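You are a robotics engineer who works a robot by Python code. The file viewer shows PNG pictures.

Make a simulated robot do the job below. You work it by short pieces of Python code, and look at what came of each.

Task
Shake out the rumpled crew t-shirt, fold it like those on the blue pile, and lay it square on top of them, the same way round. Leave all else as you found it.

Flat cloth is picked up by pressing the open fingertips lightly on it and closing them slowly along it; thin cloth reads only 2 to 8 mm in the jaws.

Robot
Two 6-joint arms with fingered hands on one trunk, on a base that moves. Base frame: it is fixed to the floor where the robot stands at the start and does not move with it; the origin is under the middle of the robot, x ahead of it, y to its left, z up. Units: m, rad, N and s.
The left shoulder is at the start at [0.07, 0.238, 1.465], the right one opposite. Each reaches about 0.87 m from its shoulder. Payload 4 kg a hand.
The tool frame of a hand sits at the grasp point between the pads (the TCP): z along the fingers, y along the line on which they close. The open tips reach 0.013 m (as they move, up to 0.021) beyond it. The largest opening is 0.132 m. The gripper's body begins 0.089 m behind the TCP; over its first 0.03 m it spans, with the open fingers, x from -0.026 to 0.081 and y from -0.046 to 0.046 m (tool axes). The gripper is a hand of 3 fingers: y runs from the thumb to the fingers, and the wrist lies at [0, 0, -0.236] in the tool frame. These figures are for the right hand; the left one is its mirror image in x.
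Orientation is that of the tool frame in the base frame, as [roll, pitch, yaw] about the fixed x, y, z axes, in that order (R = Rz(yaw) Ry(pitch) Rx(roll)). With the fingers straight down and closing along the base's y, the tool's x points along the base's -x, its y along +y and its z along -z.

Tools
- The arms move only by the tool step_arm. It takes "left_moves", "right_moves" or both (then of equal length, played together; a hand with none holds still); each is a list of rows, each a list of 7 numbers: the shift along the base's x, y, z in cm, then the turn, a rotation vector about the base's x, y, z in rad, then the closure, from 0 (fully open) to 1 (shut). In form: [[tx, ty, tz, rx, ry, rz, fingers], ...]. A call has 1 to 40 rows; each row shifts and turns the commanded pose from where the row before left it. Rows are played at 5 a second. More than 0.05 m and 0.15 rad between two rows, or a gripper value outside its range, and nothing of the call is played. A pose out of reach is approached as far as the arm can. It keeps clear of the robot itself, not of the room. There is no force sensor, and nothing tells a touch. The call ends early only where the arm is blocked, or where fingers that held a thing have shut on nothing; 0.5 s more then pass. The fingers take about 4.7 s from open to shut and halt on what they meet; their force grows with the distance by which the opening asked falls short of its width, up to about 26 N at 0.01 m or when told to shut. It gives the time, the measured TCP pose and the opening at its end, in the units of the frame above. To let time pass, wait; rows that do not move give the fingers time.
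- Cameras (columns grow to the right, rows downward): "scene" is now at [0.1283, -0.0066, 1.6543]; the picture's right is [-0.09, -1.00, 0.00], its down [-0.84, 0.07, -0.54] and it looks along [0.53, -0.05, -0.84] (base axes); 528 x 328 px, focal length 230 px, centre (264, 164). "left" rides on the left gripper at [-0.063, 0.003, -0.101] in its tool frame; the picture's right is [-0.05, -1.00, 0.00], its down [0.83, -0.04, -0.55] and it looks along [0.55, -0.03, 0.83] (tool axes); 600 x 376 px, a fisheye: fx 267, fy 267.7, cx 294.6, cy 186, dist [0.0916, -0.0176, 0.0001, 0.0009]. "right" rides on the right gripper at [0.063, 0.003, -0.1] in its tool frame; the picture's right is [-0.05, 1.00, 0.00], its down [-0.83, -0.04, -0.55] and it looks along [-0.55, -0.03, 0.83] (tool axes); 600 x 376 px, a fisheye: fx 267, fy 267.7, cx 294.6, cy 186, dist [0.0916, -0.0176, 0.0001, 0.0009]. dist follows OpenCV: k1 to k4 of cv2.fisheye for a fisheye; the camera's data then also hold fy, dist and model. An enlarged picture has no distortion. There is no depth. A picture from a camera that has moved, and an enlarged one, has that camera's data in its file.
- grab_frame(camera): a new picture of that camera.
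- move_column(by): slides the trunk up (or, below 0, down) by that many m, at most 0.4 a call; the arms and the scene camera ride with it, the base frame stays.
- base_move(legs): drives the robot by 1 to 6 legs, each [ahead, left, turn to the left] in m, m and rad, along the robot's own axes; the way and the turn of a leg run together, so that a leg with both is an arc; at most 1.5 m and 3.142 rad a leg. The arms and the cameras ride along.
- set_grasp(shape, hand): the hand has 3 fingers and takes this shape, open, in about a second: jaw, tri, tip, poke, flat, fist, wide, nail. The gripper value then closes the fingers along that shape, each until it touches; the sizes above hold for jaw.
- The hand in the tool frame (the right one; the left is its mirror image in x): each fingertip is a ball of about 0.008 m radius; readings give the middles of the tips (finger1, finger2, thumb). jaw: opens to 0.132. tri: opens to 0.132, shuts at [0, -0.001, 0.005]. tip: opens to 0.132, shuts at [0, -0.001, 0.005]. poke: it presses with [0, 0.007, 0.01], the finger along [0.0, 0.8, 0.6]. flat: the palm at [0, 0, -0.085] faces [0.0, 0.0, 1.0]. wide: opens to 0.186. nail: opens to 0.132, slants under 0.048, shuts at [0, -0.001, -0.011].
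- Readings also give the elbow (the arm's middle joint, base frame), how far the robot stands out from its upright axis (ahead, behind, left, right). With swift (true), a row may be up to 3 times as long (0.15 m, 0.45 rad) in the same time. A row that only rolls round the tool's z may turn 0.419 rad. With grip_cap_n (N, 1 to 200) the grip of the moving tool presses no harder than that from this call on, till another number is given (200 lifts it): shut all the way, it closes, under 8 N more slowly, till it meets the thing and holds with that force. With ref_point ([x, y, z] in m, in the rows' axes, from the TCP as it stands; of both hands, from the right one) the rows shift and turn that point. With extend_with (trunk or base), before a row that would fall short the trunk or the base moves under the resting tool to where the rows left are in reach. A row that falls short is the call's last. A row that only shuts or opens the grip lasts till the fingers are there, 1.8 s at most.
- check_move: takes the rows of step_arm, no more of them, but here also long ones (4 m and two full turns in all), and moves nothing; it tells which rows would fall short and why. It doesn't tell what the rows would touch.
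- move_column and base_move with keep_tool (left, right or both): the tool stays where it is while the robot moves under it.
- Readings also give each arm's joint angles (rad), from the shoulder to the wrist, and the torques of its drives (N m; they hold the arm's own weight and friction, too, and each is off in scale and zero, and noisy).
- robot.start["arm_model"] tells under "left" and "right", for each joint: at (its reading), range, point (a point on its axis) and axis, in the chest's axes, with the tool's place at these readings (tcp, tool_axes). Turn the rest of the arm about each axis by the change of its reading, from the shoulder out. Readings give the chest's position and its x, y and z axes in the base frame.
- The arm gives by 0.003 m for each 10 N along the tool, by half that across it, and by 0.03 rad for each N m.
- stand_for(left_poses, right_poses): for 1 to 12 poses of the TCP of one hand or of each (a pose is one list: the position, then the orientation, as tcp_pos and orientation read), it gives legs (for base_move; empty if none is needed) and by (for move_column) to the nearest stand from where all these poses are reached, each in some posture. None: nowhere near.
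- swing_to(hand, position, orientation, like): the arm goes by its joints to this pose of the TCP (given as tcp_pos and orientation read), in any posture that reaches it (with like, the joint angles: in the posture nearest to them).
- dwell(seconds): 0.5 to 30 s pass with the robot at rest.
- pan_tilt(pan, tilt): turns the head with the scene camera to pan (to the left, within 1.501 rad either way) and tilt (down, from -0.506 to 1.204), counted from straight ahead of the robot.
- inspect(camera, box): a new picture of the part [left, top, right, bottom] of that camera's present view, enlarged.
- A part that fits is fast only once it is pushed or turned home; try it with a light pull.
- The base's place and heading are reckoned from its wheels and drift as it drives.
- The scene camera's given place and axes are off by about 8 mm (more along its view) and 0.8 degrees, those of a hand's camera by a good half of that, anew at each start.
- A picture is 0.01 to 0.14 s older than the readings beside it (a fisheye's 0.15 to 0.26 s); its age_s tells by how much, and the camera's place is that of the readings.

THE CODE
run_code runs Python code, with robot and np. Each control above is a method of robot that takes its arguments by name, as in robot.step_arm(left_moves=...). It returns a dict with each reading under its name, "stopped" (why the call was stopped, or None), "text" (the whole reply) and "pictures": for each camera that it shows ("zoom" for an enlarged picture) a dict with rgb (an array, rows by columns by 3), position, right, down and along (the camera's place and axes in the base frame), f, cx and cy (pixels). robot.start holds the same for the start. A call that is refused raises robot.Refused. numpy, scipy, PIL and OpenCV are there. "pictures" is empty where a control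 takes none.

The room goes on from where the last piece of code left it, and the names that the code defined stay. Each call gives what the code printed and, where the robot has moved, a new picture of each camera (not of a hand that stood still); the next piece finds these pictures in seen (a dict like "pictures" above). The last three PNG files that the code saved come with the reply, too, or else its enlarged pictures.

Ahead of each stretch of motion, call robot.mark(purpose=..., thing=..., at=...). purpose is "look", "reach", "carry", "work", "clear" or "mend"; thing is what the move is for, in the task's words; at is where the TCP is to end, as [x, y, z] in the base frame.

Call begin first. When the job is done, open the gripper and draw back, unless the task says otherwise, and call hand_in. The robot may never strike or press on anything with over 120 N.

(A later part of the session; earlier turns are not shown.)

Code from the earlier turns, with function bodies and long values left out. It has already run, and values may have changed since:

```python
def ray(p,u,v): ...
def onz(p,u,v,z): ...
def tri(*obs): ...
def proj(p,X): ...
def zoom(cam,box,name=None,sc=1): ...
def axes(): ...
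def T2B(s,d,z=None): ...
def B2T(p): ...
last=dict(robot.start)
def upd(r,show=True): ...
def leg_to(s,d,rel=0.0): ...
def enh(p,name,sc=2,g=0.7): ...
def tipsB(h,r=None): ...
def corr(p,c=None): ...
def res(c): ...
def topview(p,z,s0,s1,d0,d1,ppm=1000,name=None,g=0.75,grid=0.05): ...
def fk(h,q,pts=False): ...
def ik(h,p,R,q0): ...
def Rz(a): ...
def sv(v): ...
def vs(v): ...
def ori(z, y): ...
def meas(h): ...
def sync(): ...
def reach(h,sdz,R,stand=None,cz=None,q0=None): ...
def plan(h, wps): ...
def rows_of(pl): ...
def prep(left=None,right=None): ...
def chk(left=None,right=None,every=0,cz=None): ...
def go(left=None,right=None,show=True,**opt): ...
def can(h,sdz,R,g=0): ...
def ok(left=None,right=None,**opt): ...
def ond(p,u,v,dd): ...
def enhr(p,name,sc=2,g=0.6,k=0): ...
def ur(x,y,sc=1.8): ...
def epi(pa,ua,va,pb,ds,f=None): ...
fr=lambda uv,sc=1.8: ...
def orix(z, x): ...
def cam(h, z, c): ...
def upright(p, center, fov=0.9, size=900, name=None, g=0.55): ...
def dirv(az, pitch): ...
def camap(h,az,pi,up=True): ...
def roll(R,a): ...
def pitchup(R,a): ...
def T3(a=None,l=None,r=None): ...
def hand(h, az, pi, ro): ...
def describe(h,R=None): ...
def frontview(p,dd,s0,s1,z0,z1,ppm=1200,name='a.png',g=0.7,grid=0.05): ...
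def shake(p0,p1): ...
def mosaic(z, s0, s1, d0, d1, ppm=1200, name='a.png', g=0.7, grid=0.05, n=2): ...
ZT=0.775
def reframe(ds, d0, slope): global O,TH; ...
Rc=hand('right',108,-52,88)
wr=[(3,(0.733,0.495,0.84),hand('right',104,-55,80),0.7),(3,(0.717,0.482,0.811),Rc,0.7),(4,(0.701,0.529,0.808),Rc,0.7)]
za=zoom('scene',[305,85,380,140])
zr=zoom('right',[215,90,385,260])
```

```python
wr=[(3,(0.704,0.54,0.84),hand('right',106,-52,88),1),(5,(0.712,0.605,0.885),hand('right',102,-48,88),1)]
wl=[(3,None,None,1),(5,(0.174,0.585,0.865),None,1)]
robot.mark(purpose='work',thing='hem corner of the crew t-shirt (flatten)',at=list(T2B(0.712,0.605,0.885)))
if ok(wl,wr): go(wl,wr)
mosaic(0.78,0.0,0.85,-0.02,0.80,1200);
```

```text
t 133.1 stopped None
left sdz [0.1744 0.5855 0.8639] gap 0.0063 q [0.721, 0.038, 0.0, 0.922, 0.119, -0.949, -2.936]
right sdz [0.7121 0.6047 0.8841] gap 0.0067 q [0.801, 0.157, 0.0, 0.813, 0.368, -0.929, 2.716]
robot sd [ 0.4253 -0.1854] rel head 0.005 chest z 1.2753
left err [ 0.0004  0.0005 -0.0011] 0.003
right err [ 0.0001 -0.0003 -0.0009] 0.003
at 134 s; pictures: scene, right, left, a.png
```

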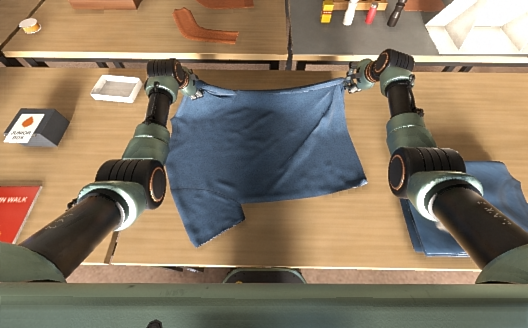

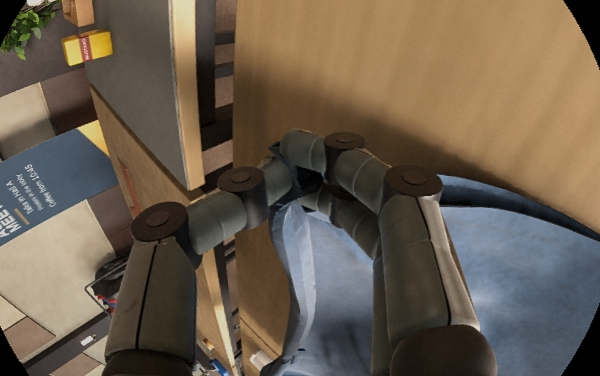

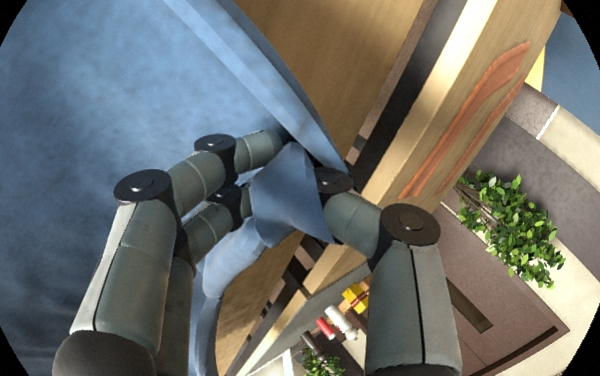

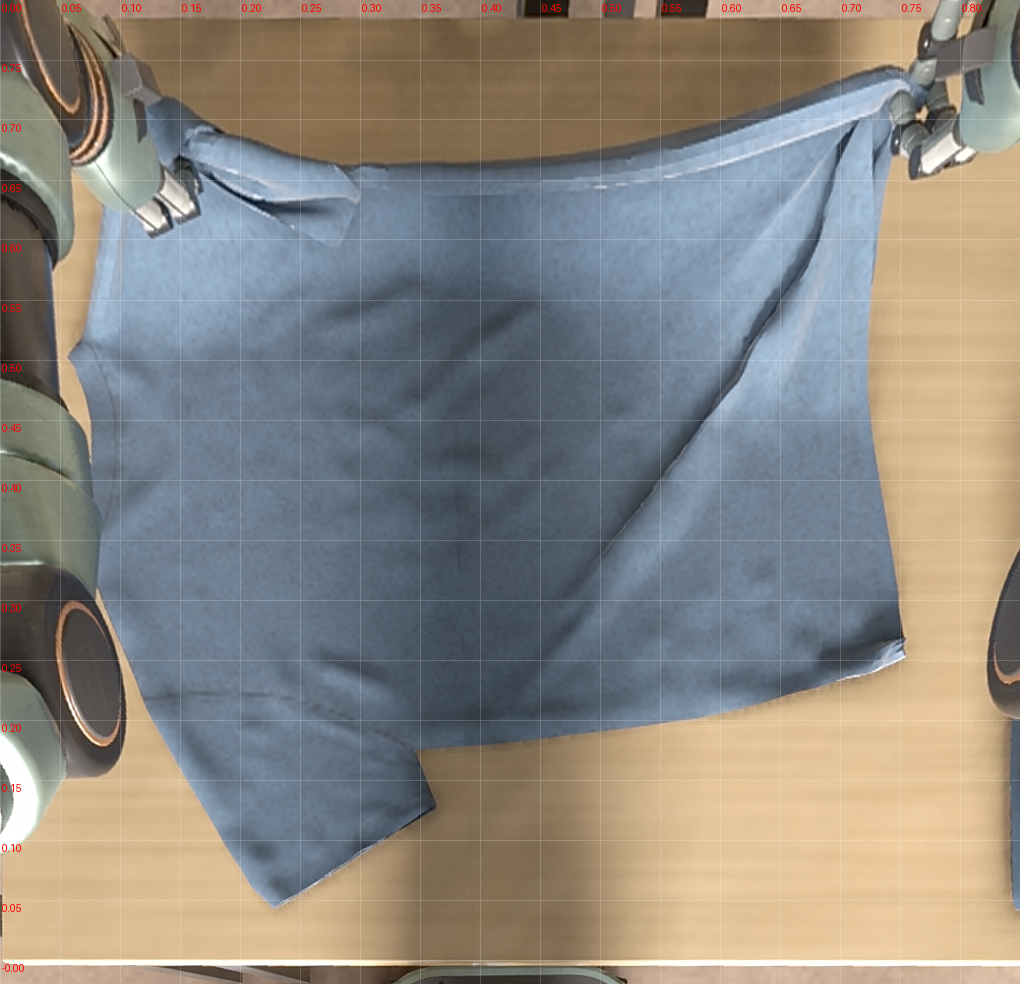

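```python
zr=zoom('right',[230,110,470,350]); enh(zr,'a.png',1.7,0.55)
za=zoom('scene',[305,62,385,125]); enh(za,'b.png',2,0.6); cza=corr(za)
zr2=zoom('right',[430,150,600,300]); enh(zr2,'c.png',1.3,0.55)
```

```text
at 134 s; pictures: a.png, b.png, c.png
```

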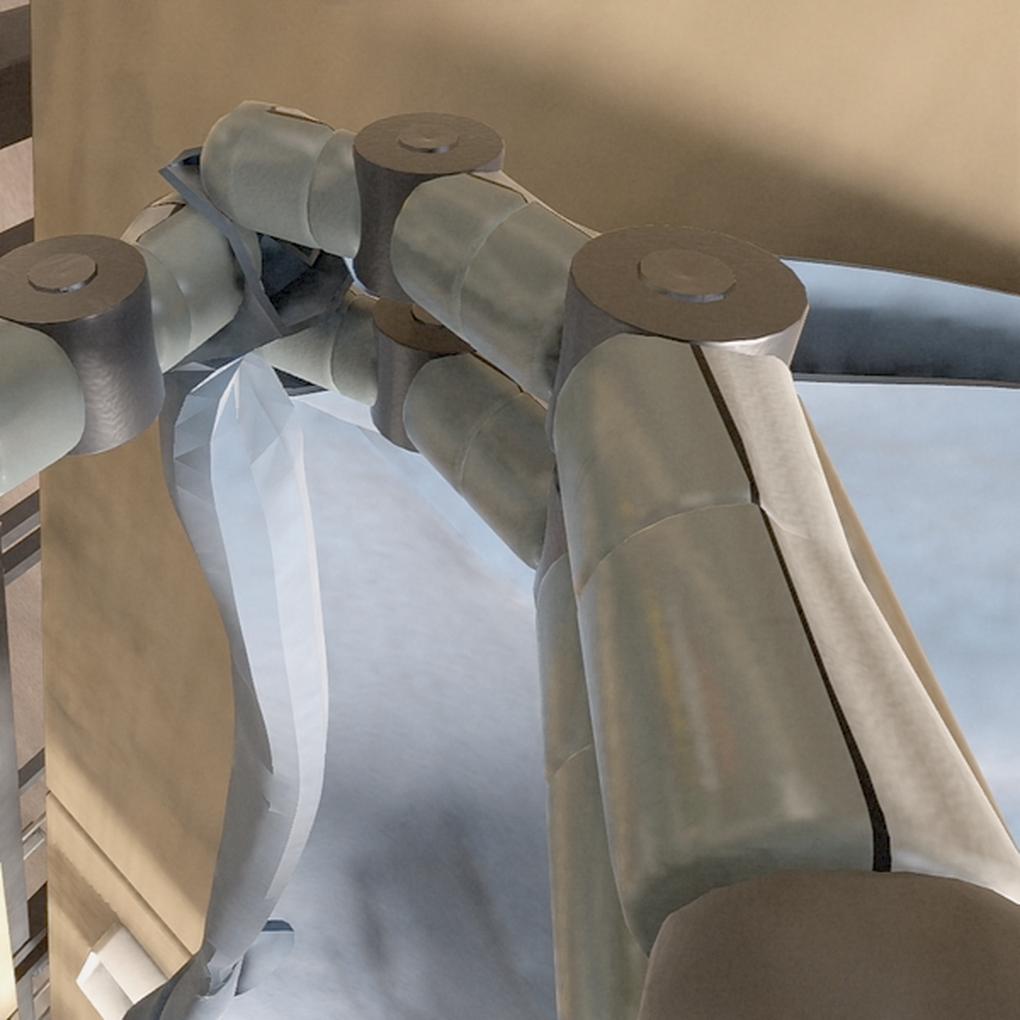

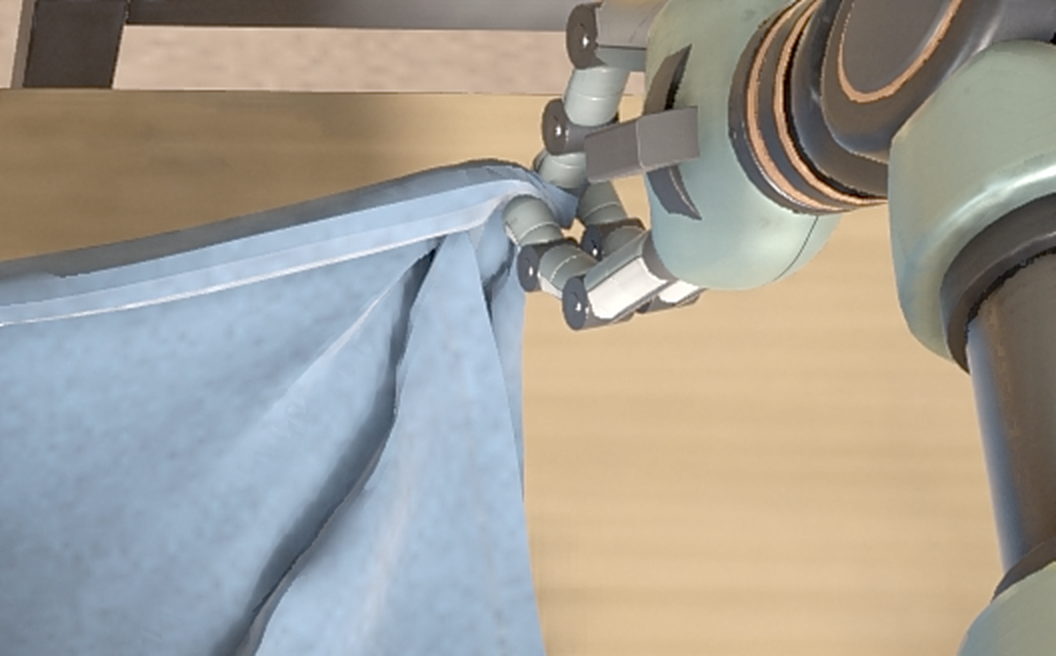

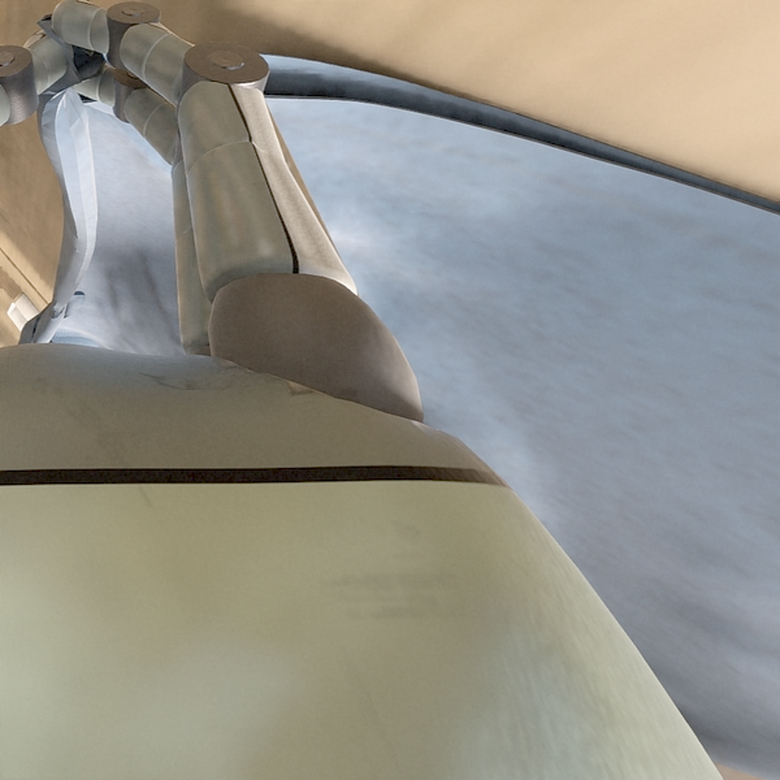

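```python
wl=[(5,(0.183,0.50,0.89),hand('left',86,-58,248),1),(6,(0.205,0.39,0.835),hand('left',88,-70,245),1)]
wr=[(5,(0.714,0.585,0.86),hand('right',102,-49,88),1),(6,(0.715,0.565,0.825),hand('right',102,-50,88),1)]
robot.mark(purpose='work',thing='crew t-shirt (fold the far side)',at=list(T2B(0.205,0.36,0.82)))
if ok(wl,wr): go(wl,wr)
mosaic(0.785,0.0,0.85,-0.02,0.80,1200);
```

```text
t 137.0 stopped None
left sdz [0.2057 0.3905 0.8345] gap 0.0063 q [0.29, -0.061, 0.0, 1.634, -0.049, -1.576, -2.747]
right sdz [0.7148 0.5653 0.8257] gap 0.0067 q [0.654, 0.164, 0.0, 0.897, 0.379, -0.894, 2.709]
robot sd [ 0.4253 -0.1854] rel head 0.005 chest z 1.2753
left err [ 0.0007  0.0005 -0.0005] 0.004
right err [-0.0002  0.0003  0.0007] 0.003
at 137 s; pictures: scene, right, left, a.png
```

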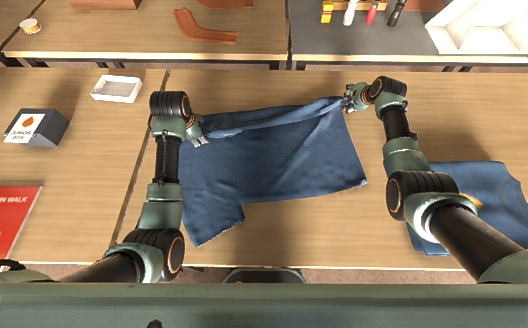

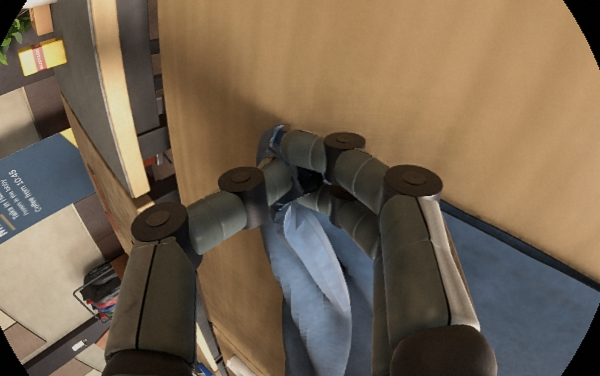

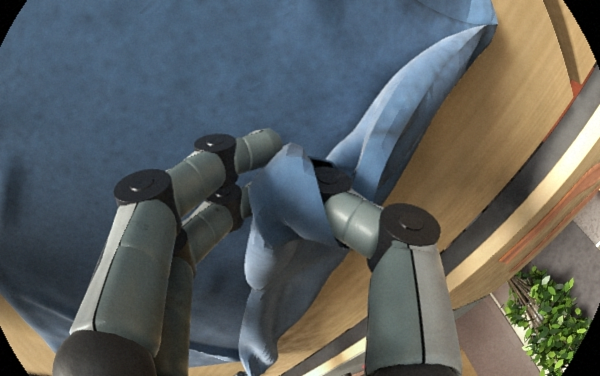

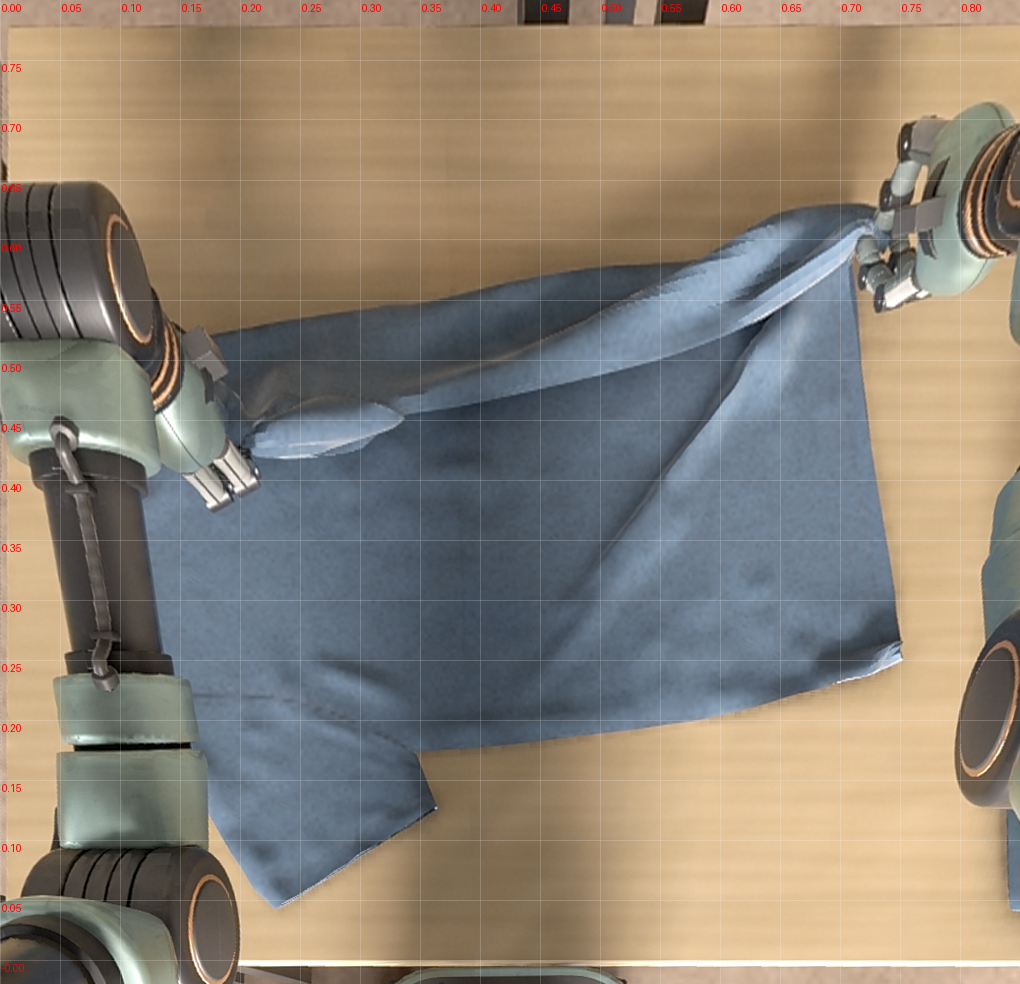

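```python
topview(seen['left'],0.785,0.0,0.45,0.25,0.65,2200,'a.png',g=0.65)
zl=zoom('left',[320,0,520,210]); enh(zl,'b.png',1.6,0.6)
```

```text
at 137 s; pictures: a.png, b.png
```

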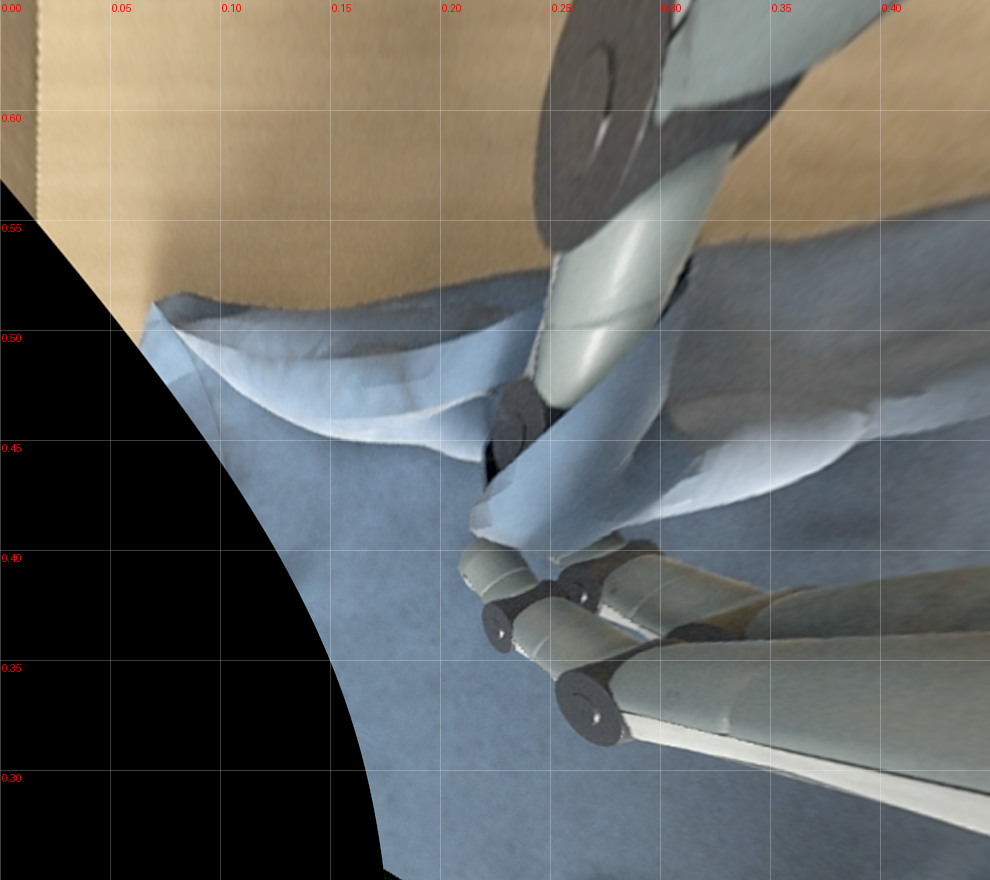

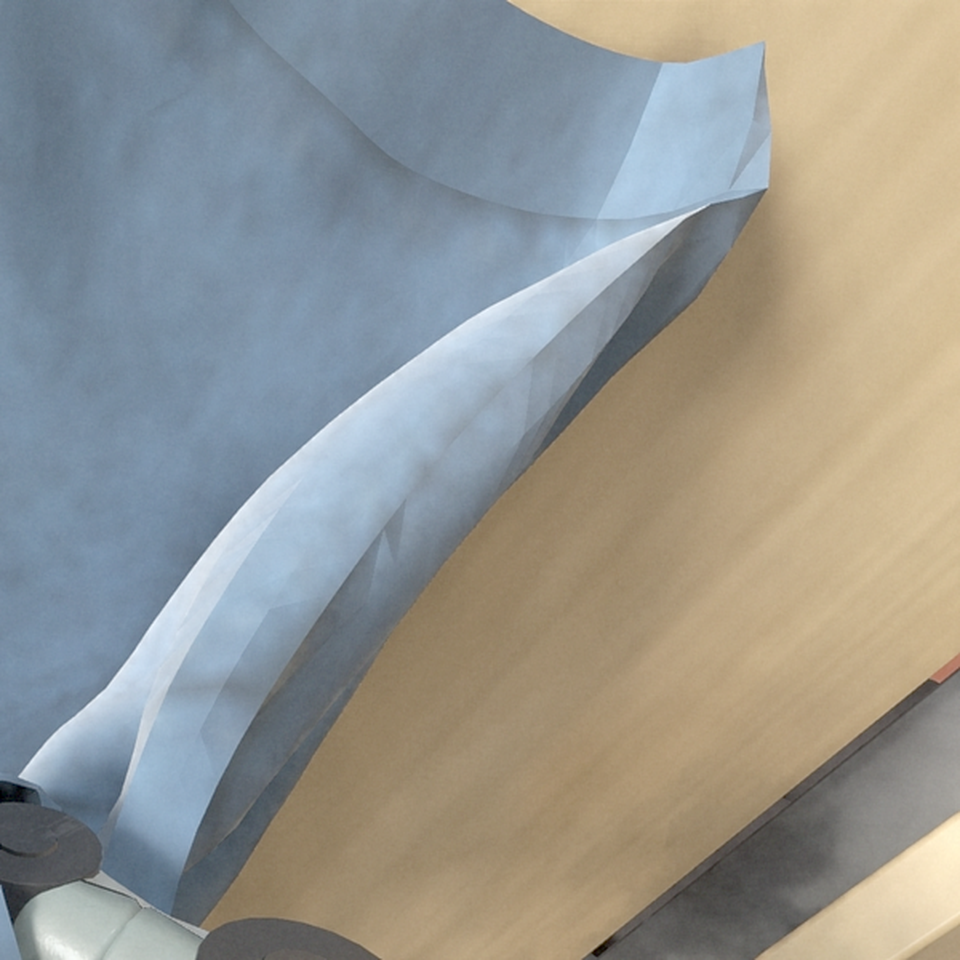

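```python
wl=[(8,(0.18,0.565,0.885),hand('left',55,-48,190),1),(9,(0.185,0.45,0.835),hand('left',8,-52,110),1)]
chk(wl,every=3)
```

```text
left 17 max step 3.87 0.101
   0 [0.205 0.39  0.835] [ 0.29 -0.06  0.    1.62 -0.04 -1.57 -2.75] 0.0
   3 [0.1914 0.4901 0.8647] [ 0.58  0.07  0.    1.25  0.25 -1.41 -2.62] 0.0
   6 [0.1821 0.552  0.8816] [ 0.76  0.14  0.    0.93  0.49 -1.2  -2.59] 0.0
   9 [0.18   0.5641 0.8845] [ 0.83  0.17  0.    0.78  0.65 -1.15 -2.52] 0.0
   12 [0.1804 0.5478 0.8758] [ 0.99  0.18  0.    0.48  0.68 -1.23 -2.4 ] 0.0
   15 [0.1824 0.5022 0.8556] [ 0.99  0.21  0.    0.41  0.74 -1.37 -2.22] 0.0
   17 [0.185 0.45  0.835] [ 0.81  0.24  0.    0.65  0.83 -1.53 -2.03] 0.0
  worst 0.0 max dq 0.13
every row is in reach
left fingertips at the last pose, as now bent (base frame): [[0.955, 0.031, 0.833], [0.978, 0.037, 0.838], [0.966, 0.046, 0.831]]
at 137 s; pictures: scene
```

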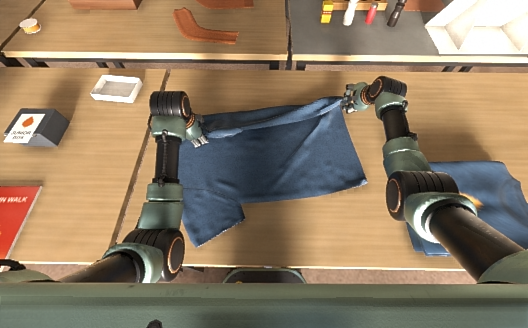

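```python
robot.mark(purpose='mend',thing='crew t-shirt (fold at the shoulder)',at=list(T2B(0.18,0.565,0.885)))
go(wl[:1])
topview(seen['left'] if False else robot.grab_frame(camera='left')['pictures']['left'],0.785,0.0,0.45,0.3,0.7,2200,'a.png',g=0.65)
za=zoom('scene',[150,65,290,155]); enh(za,'b.png',2,0.6); cza=corr(za)
```

```text
t 139.4 stopped None
left sdz [0.1804 0.5656 0.8844] gap 0.0059 q [0.752, 0.171, 0.0, 0.897, 0.641, -1.115, -2.571]
right sdz [0.7141 0.565  0.8253] gap 0.0067 q [0.651, 0.164, 0.0, 0.901, 0.379, -0.895, 2.71]
robot sd [ 0.4253 -0.1854] rel head 0.005 chest z 1.2753
left err [ 0.0004  0.0006 -0.0006] 0.002
at 140 s; pictures: scene, left, a.png, b.png
```

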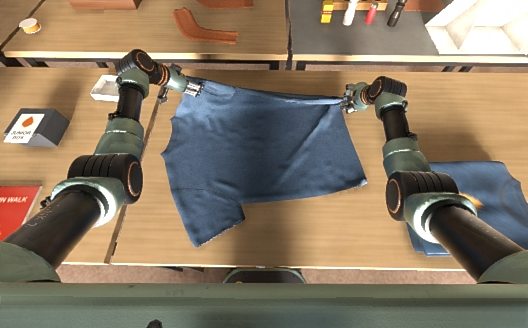

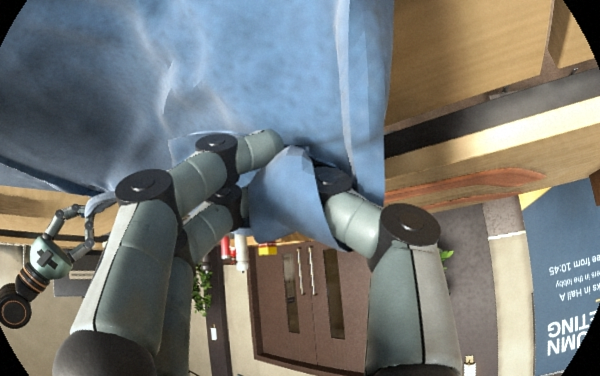

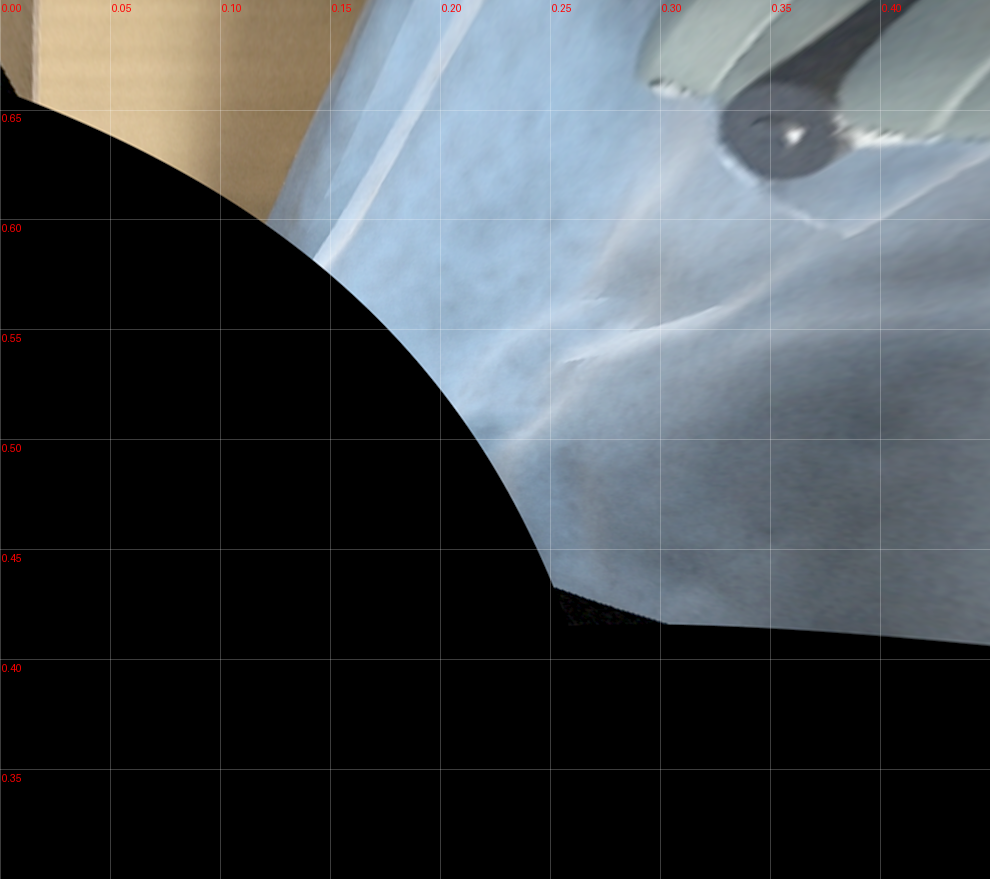

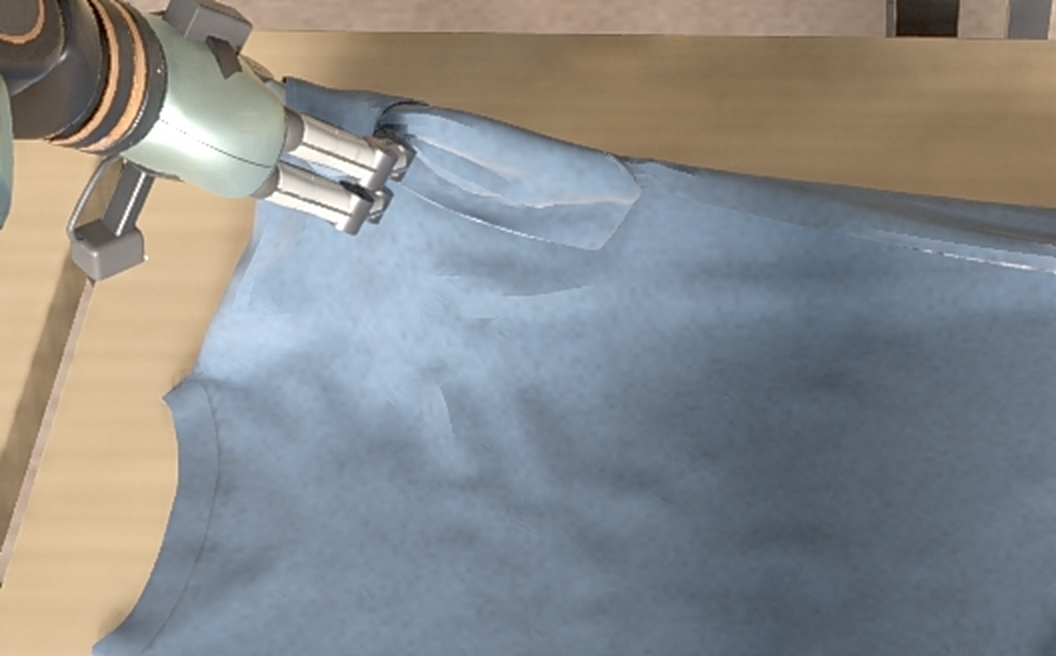

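```python
wl=[(4,(0.18,0.535,0.845),hand('left',35,-50,155),1),(6,(0.182,0.46,0.825),hand('left',8,-52,110),1)]
wr=[(10,(0.713,0.56,0.815),None,1)]
robot.mark(purpose='work',thing='crew t-shirt (fold the far side)',at=list(T2B(0.182,0.46,0.825)))
if ok(wl,wr): go(wl,wr)
mosaic(0.785,0.0,0.85,-0.02,0.80,1200);
za=zoom('scene',[140,75,280,165]); enh(za,'b.png',2,0.6); cza=corr(za)
```

```text
t 143.2 stopped None
left sdz [0.1827 0.4604 0.8241] gap 0.0048 q [0.895, 0.234, 0.0, 0.461, 0.813, -1.464, -2.108]
right sdz [0.7123 0.5605 0.8155] gap 0.0067 q [0.634, 0.161, 0.0, 0.899, 0.38, -0.876, 2.707]
robot sd [ 0.4253 -0.1854] rel head 0.005 chest z 1.2753
left err [ 0.0007  0.0004 -0.0009] 0.003
right err [-0.0007  0.0005  0.0005] 0.003
at 144 s; pictures: scene, right, left, a.png, b.png
```

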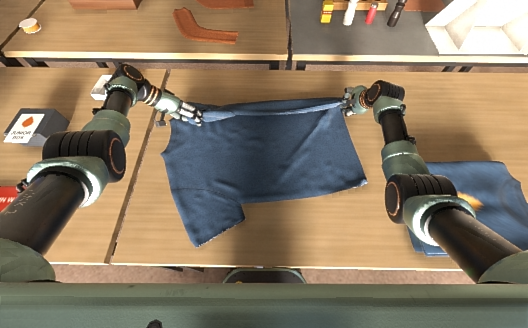

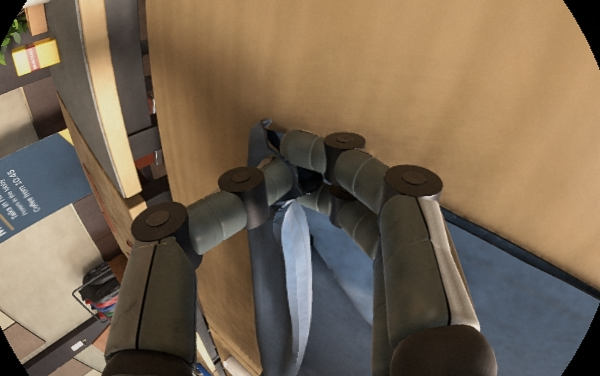

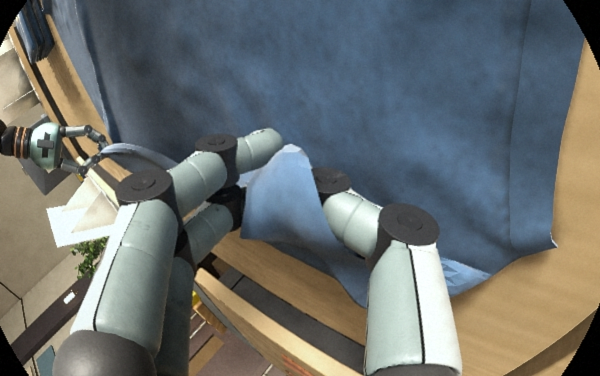

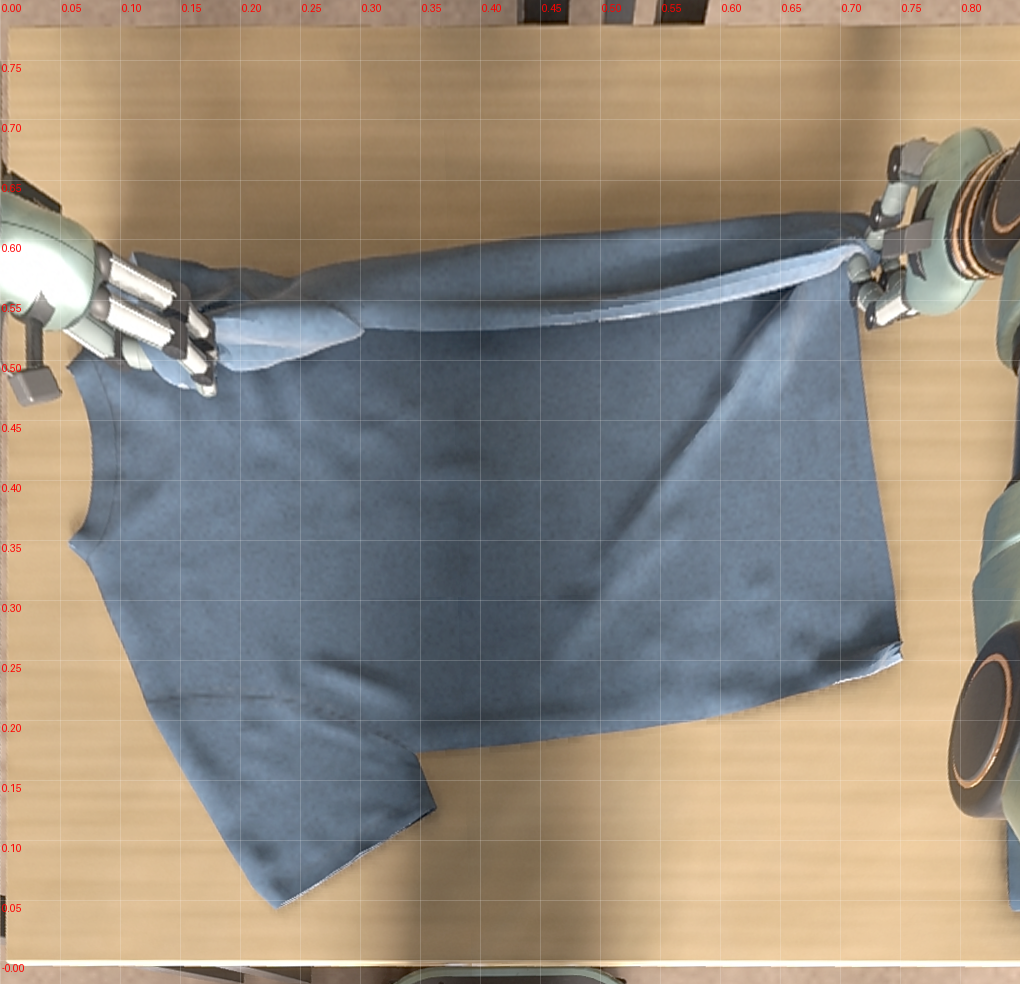

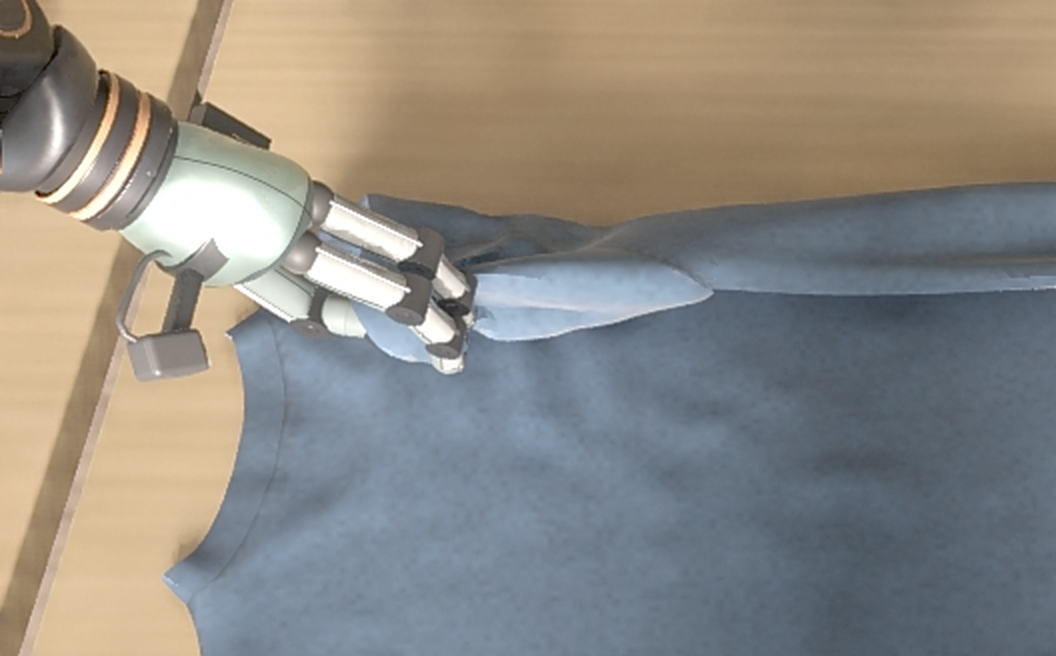

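```python
wl=[(5,(0.183,0.415,0.815),hand('left',0,-52,102),1)]
wr=[(5,(0.712,0.555,0.81),None,1)]
if ok(wl,wr): go(wl,wr)
mosaic(0.79,0.0,0.85,0.2,0.75,1300);
```

```text
t 145.6 stopped None
left sdz [0.1836 0.416  0.8145] gap 0.0048 q [0.733, 0.251, 0.0, 0.717, 0.834, -1.611, -2.002]
right sdz [0.7117 0.5555 0.81  ] gap 0.0067 q [0.614, 0.161, 0.0, 0.915, 0.38, -0.871, 2.707]
robot sd [ 0.4253 -0.1854] rel head 0.005 chest z 1.2753
left err [ 0.0006  0.001  -0.0005] 0.007
right err [-0.0003  0.0005  0.    ] 0.003
at 146 s; pictures: scene, right, left, a.png
```

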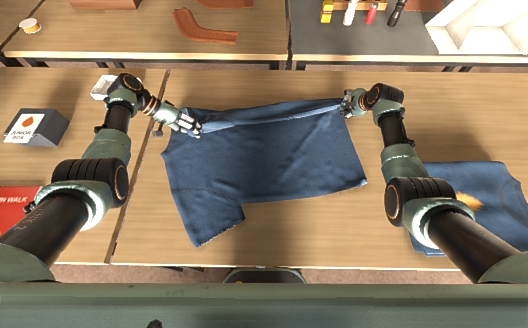

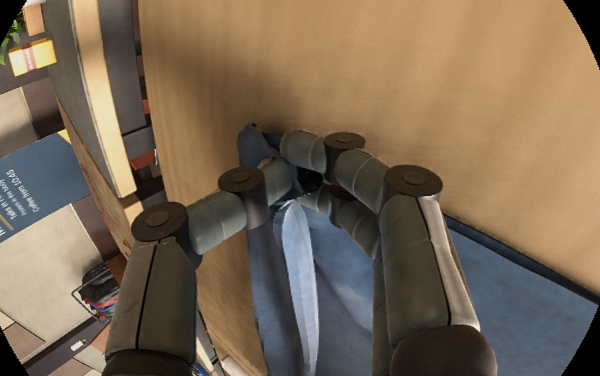

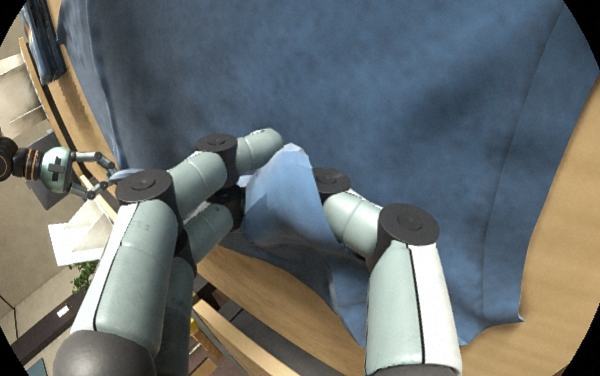

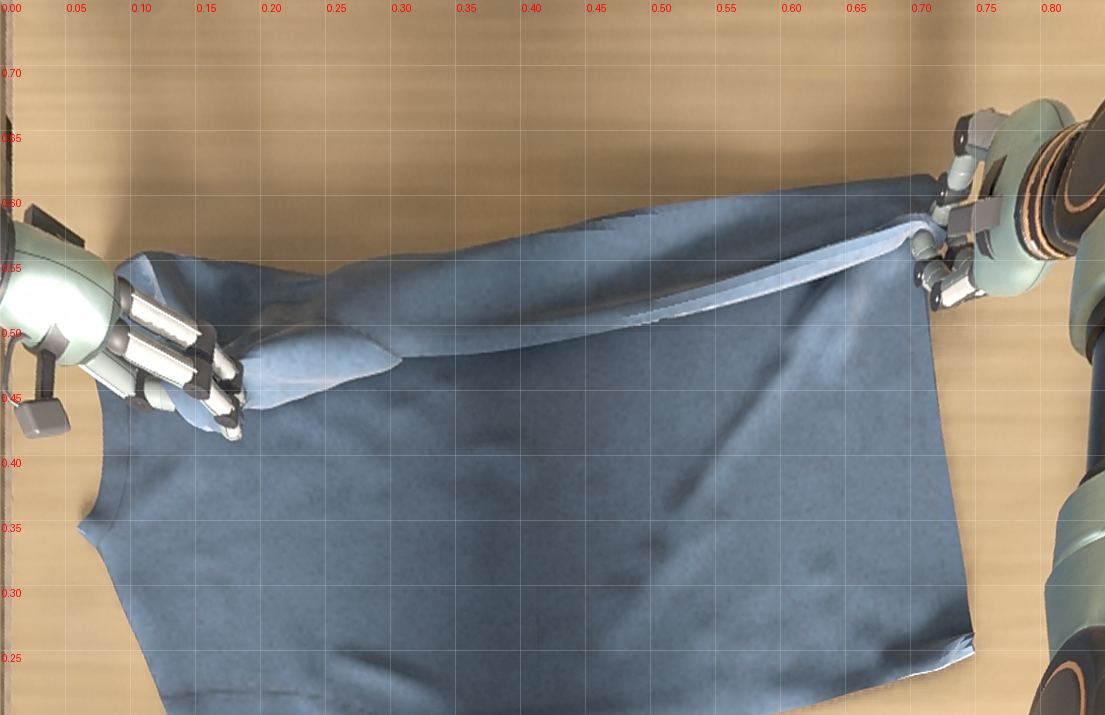

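```python
def vert(az,lean=(0,0)):
    a=np.radians(az); return ori([lean[0],lean[1],-1],[np.cos(a),np.sin(a),0])
RLn=vert(76,(0,0.05)); RRn=vert(105,(0,0.05))
wl=[(2,(0.183,0.412,0.815),None,1),(3,None,None,0.72),(4,(0.185,0.355,0.822),None,0.7),(9,(0.205,0.22,0.89),vert(35,(0.35,0)),0.68),(9,(0.236,0.065,0.84),RLn,0.66)]
wr=[(2,(0.712,0.542,0.81),None,1),(3,None,None,0.72),(4,(0.755,0.515,0.825),None,0.7),(9,(0.745,0.39,0.90),hand('right',104,-68,12),0.68),(5,(0.732,0.30,0.875),hand('right',105,-78,-38),0.67),(6,(0.728,0.255,0.84),RRn,0.66)]
chk(wl,wr,every=6)
```

```text
left 29 max step 2.18 0.101
   0 [0.183 0.415 0.815] [ 0.74  0.25  0.    0.7   0.83 -1.6  -2.01] 0.0
   6 [0.1832 0.4058 0.8156] [ 0.68  0.26  0.    0.8   0.85 -1.63 -1.97] 0.0
   12 [0.1894 0.3113 0.8431] [ 0.27  0.34  0.    1.55  0.9  -1.76 -1.38] 0.0
   18 [0.205 0.22  0.89 ] [ 0.07  0.31  0.    2.06  0.74 -2.01 -0.59] 0.0041
   24 [0.2244 0.1189 0.8691] [-0.33 -0.16  0.    2.43 -0.04 -2.01 -0.55] 0.0094
   29 [0.236 0.065 0.84 ] [-0.52 -0.4   0.    2.46 -0.31 -1.85 -0.56] 0.01
  worst 0.0127 max dq 0.33
right 29 max step 2.14 0.181
   0 [0.712 0.555 0.81 ] [ 0.63  0.16  0.    0.89  0.39 -0.86  2.7 ] 0.0
   6 [0.7187 0.5394 0.8114] [ 0.56  0.18  0.    1.    0.4  -0.9   2.72] 0.0
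   12 [0.7535 0.4816 0.851 ] [ 0.44  0.32  0.    1.32  0.52 -1.21  2.34] 0.0
   18 [0.745 0.39  0.9  ] [ 0.33  0.37  0.    1.72  0.46 -1.66  1.62] 0.0
   24 [0.731  0.2895 0.8696] [ 0.14  0.37  0.    1.93  0.44 -1.86  0.65] 0.0
   29 [0.728 0.255 0.84 ] [ 0.1   0.29  0.    1.91  0.31 -1.94 -0.15] 0.0
  worst 0.0 max dq 0.18
left hand would fall short: row 18, 19, 20, 21, 22, 23, 24, 25, 26, 27, 28, 29 (row 18: joint 5 at its end (1 is at the shoulder); short by 0.006 m and 0.035 rad; no clear posture reaches the last pose from here; it does with the base -0.071 m ahead and -0.071 to the left; it does with the tool turned by [-0.262, -0.035, -0.017] rad about the base axes; with extend_with the robot looks for a place from which the rows are in reach)
left fingertips at the last pose, as now bent (base frame): [[0.63, -0.148, 0.835], [0.628, -0.125, 0.836], [0.617, -0.138, 0.838]]
right fingertips at the last pose, as now bent (base frame): [[0.965, -0.521, 0.837], [0.982, -0.539, 0.836], [0.964, -0.537, 0.839]]
at 146 s; pictures: scene
```

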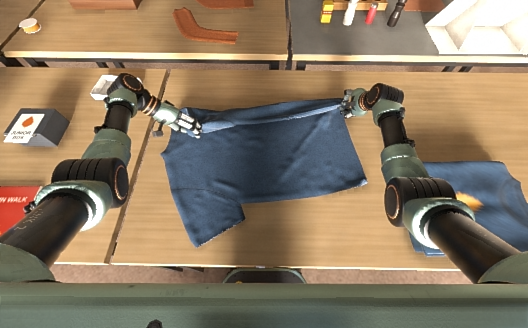

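```python
wl=[(2,(0.183,0.412,0.815),None,1),(3,None,None,0.72),(4,(0.185,0.355,0.822),None,0.7),(8,(0.183,0.29,0.86),vert(35,(0.3,0.05)),0.68),(11,(0.181,0.22,0.855),RLn,0.66)]
wr=[(2,(0.712,0.542,0.81),None,1),(3,None,None,0.72),(4,(0.755,0.515,0.825),None,0.7),(9,(0.735,0.47,0.875),hand('right',104,-68,12),0.68),(7,(0.695,0.43,0.87),hand('right',105,-78,-42),0.67),(6,(0.673,0.41,0.855),RRn,0.66)]
robot.mark(purpose='clear',thing='crew t-shirt (far fold)',at=list(T2B(0.181,0.22,0.855)))
pls,kw=prep(wl,wr); print([np.linalg.norm(np.array(v)[:,3:6],axis=1).max() for v in kw.values()])
if ok(wl,wr):
    go(wl,wr)
```

```text
[np.float64(0.1123343324453022), np.float64(0.15412257983459512)]
left hand would fall short: row 25, 26, 27, 28, 29, 30, 31 (row 25: joint 5 at its end (1 is at the shoulder); short by 0.005 m and 0.052 rad; the last pose is in reach with the trunk moved by 0.05 m; with extend_with the robot looks for a place from which the rows are in reach)
left fingertips at the last pose, as now bent (base frame): [[0.757, -0.044, 0.851], [0.754, -0.02, 0.851], [0.744, -0.033, 0.853]]
right fingertips at the last pose, as now bent (base frame): [[1.093, -0.416, 0.852], [1.109, -0.434, 0.851], [1.091, -0.432, 0.855]]
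at 146 s; pictures: scene
```

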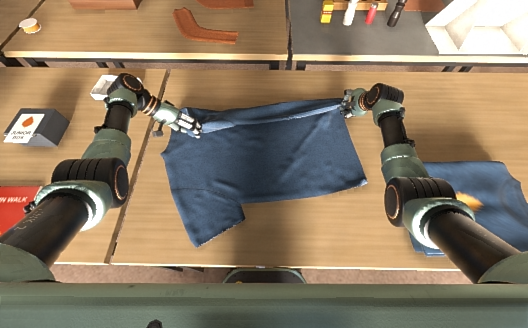

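```python
print(reach('left',(0.236,0.06,0.787),RLn,stand=(0.48,-0.34),q0=[0,0,0,2,0,-1.8,0]))
wl=[(2,(0.183,0.412,0.815),None,1),(3,None,None,0.72),(4,(0.185,0.355,0.822),None,0.7),(10,(0.183,0.29,0.855),vert(35,(0.3,0.15)),0.68),(13,(0.181,0.215,0.85),vert(76,(0,0.2)),0.66)]
wr=[(2,(0.712,0.542,0.81),None,1),(3,None,None,0.72),(4,(0.755,0.515,0.825),None,0.7),(10,(0.735,0.47,0.875),hand('right',104,-68,12),0.68),(7,(0.695,0.43,0.87),hand('right',105,-78,-42),0.67),(6,(0.673,0.41,0.85),RRn,0.66)]
pls,kw=prep(wl,wr); print([np.linalg.norm(np.array(v)[:,3:6],axis=1).max() for v in kw.values()])
if ok(wl,wr):
    go(wl,wr)
    robot.mark(purpose='reach',thing='near sleeve and hem corner of the crew t-shirt',at=list(T2B(0.236,0.06,0.787)))
    upd(robot.base_move(legs=[leg_to(0.48,-0.34)])); sync()
    mosaic(0.78,-0.03,0.9,-0.05,0.7,1200);
```

```text
(array([-0.0578,  0.0265,  0.    ,  1.9397,  0.0273, -1.8339, -0.2348]), 2.8208885401408322e-11)
[np.float64(0.08709306796135062), np.float64(0.14232464323822572)]
t 154.3 stopped None
left sdz [0.181  0.2155 0.8489] gap 0.0429 q [-0.105, 0.016, 0.0, 2.187, 0.017, -1.88, -0.243]
right sdz [0.6725 0.4104 0.8502] gap 0.044 q [0.583, 0.035, 0.0, 1.283, 0.035, -1.812, -0.265]
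robot sd [ 0.4253 -0.1854] rel head 0.005 chest z 1.2753
left err [-0.      0.0005 -0.0011] 0.002
right err [-0.0005  0.0004  0.0002] 0.003
t 156.4 stopped None
left sdz [0.2374 0.0627 0.8487] gap 0.0429 q [-0.105, 0.016, 0.0, 2.185, 0.017, -1.88, -0.243]
right sdz [0.7303 0.2553 0.8495] gap 0.044 q [0.585, 0.037, 0.0, 1.279, 0.035, -1.81, -0.265]
robot sd [ 0.4796 -0.3424] rel head -0.0 chest z 1.2753
at 156 s; pictures: scene, right, left, a.png
```

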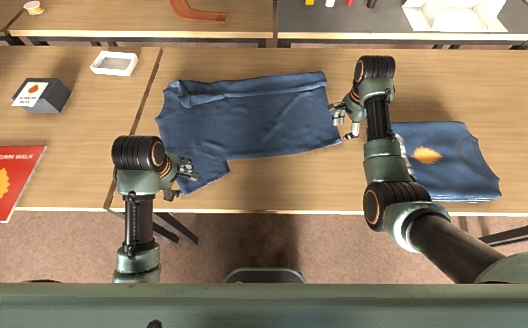

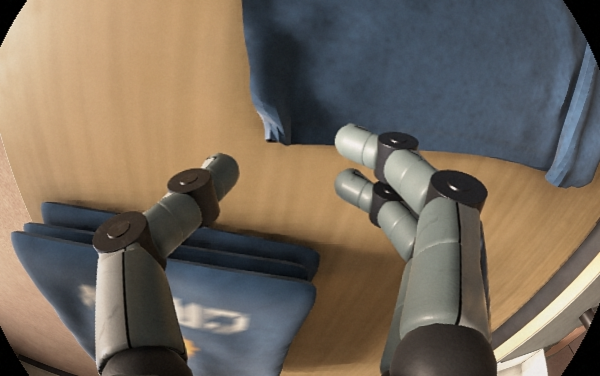

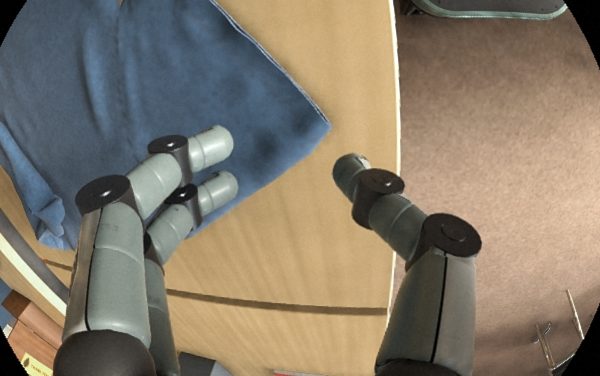

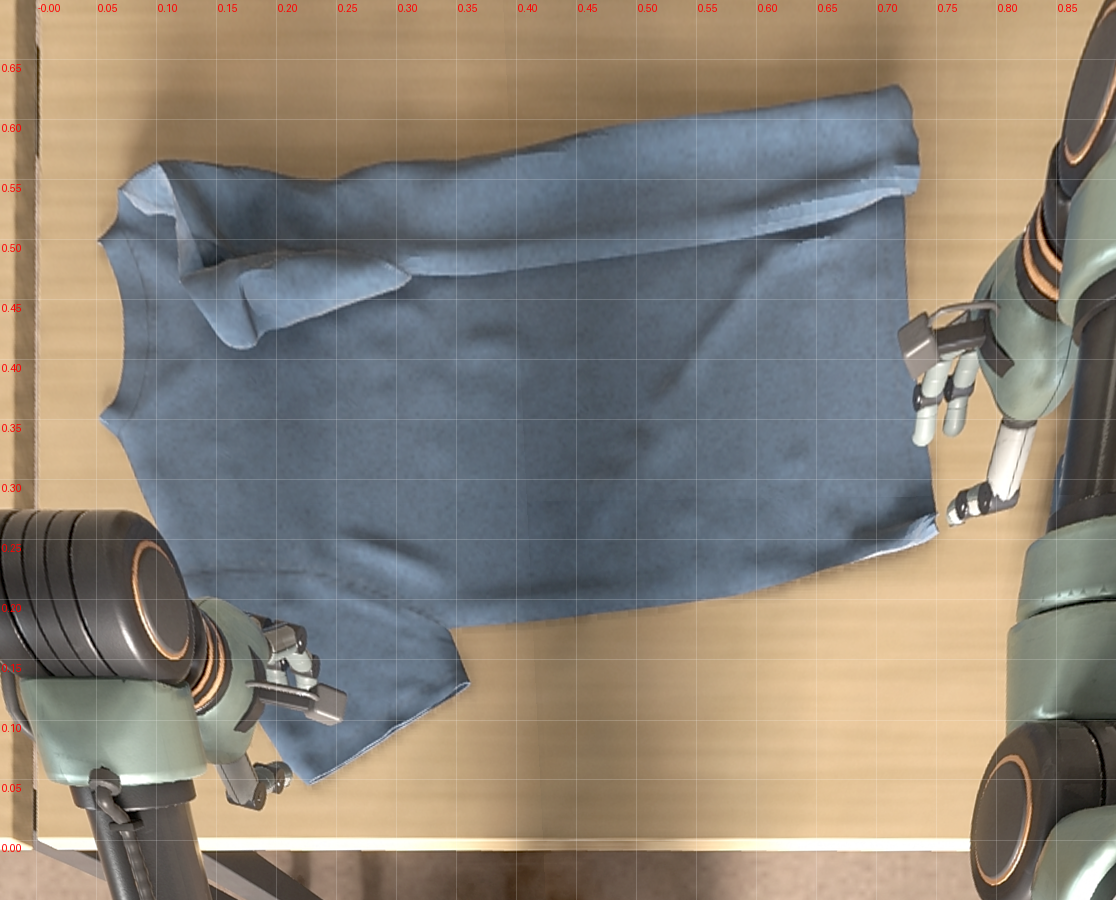

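```python
S8=dict(seen)
zr=zoom('right',[230,75,330,165]); enh(zr,'a.png',1.4,0.55)
za=zoom('scene',[155,72,235,122]); enh(za,'b.png',2,0.6)
print('tip',B2T(onz(S8['left'],331,127,0.778)),'edge',B2T(onz(S8['left'],397,100,ZT)),B2T(onz(S8['left'],390,290,ZT)))
print('B',B2T(onz(S8['right'],267,140,0.782)),B2T(onz(S8['right'],288,145,0.78)),B2T(onz(S8['right'],252,100,0.78)),B2T(onz(S8['right'],335,146,0.78)))
topview(S8['right'],0.78,0.6,0.9,0.12,0.4,3000,'c.png',g=0.6,grid=0.02);
```

```text
tip [0.2305 0.0534 0.778 ] edge [0.244 0.009 0.775] [0.0384 0.0106 0.775 ]
B [0.7444 0.2426 0.782 ] [0.7465 0.2577 0.78  ] [0.719  0.2287 0.78  ] [0.7411 0.2906 0.78  ]
at 156 s; pictures: a.png, b.png, c.png
```

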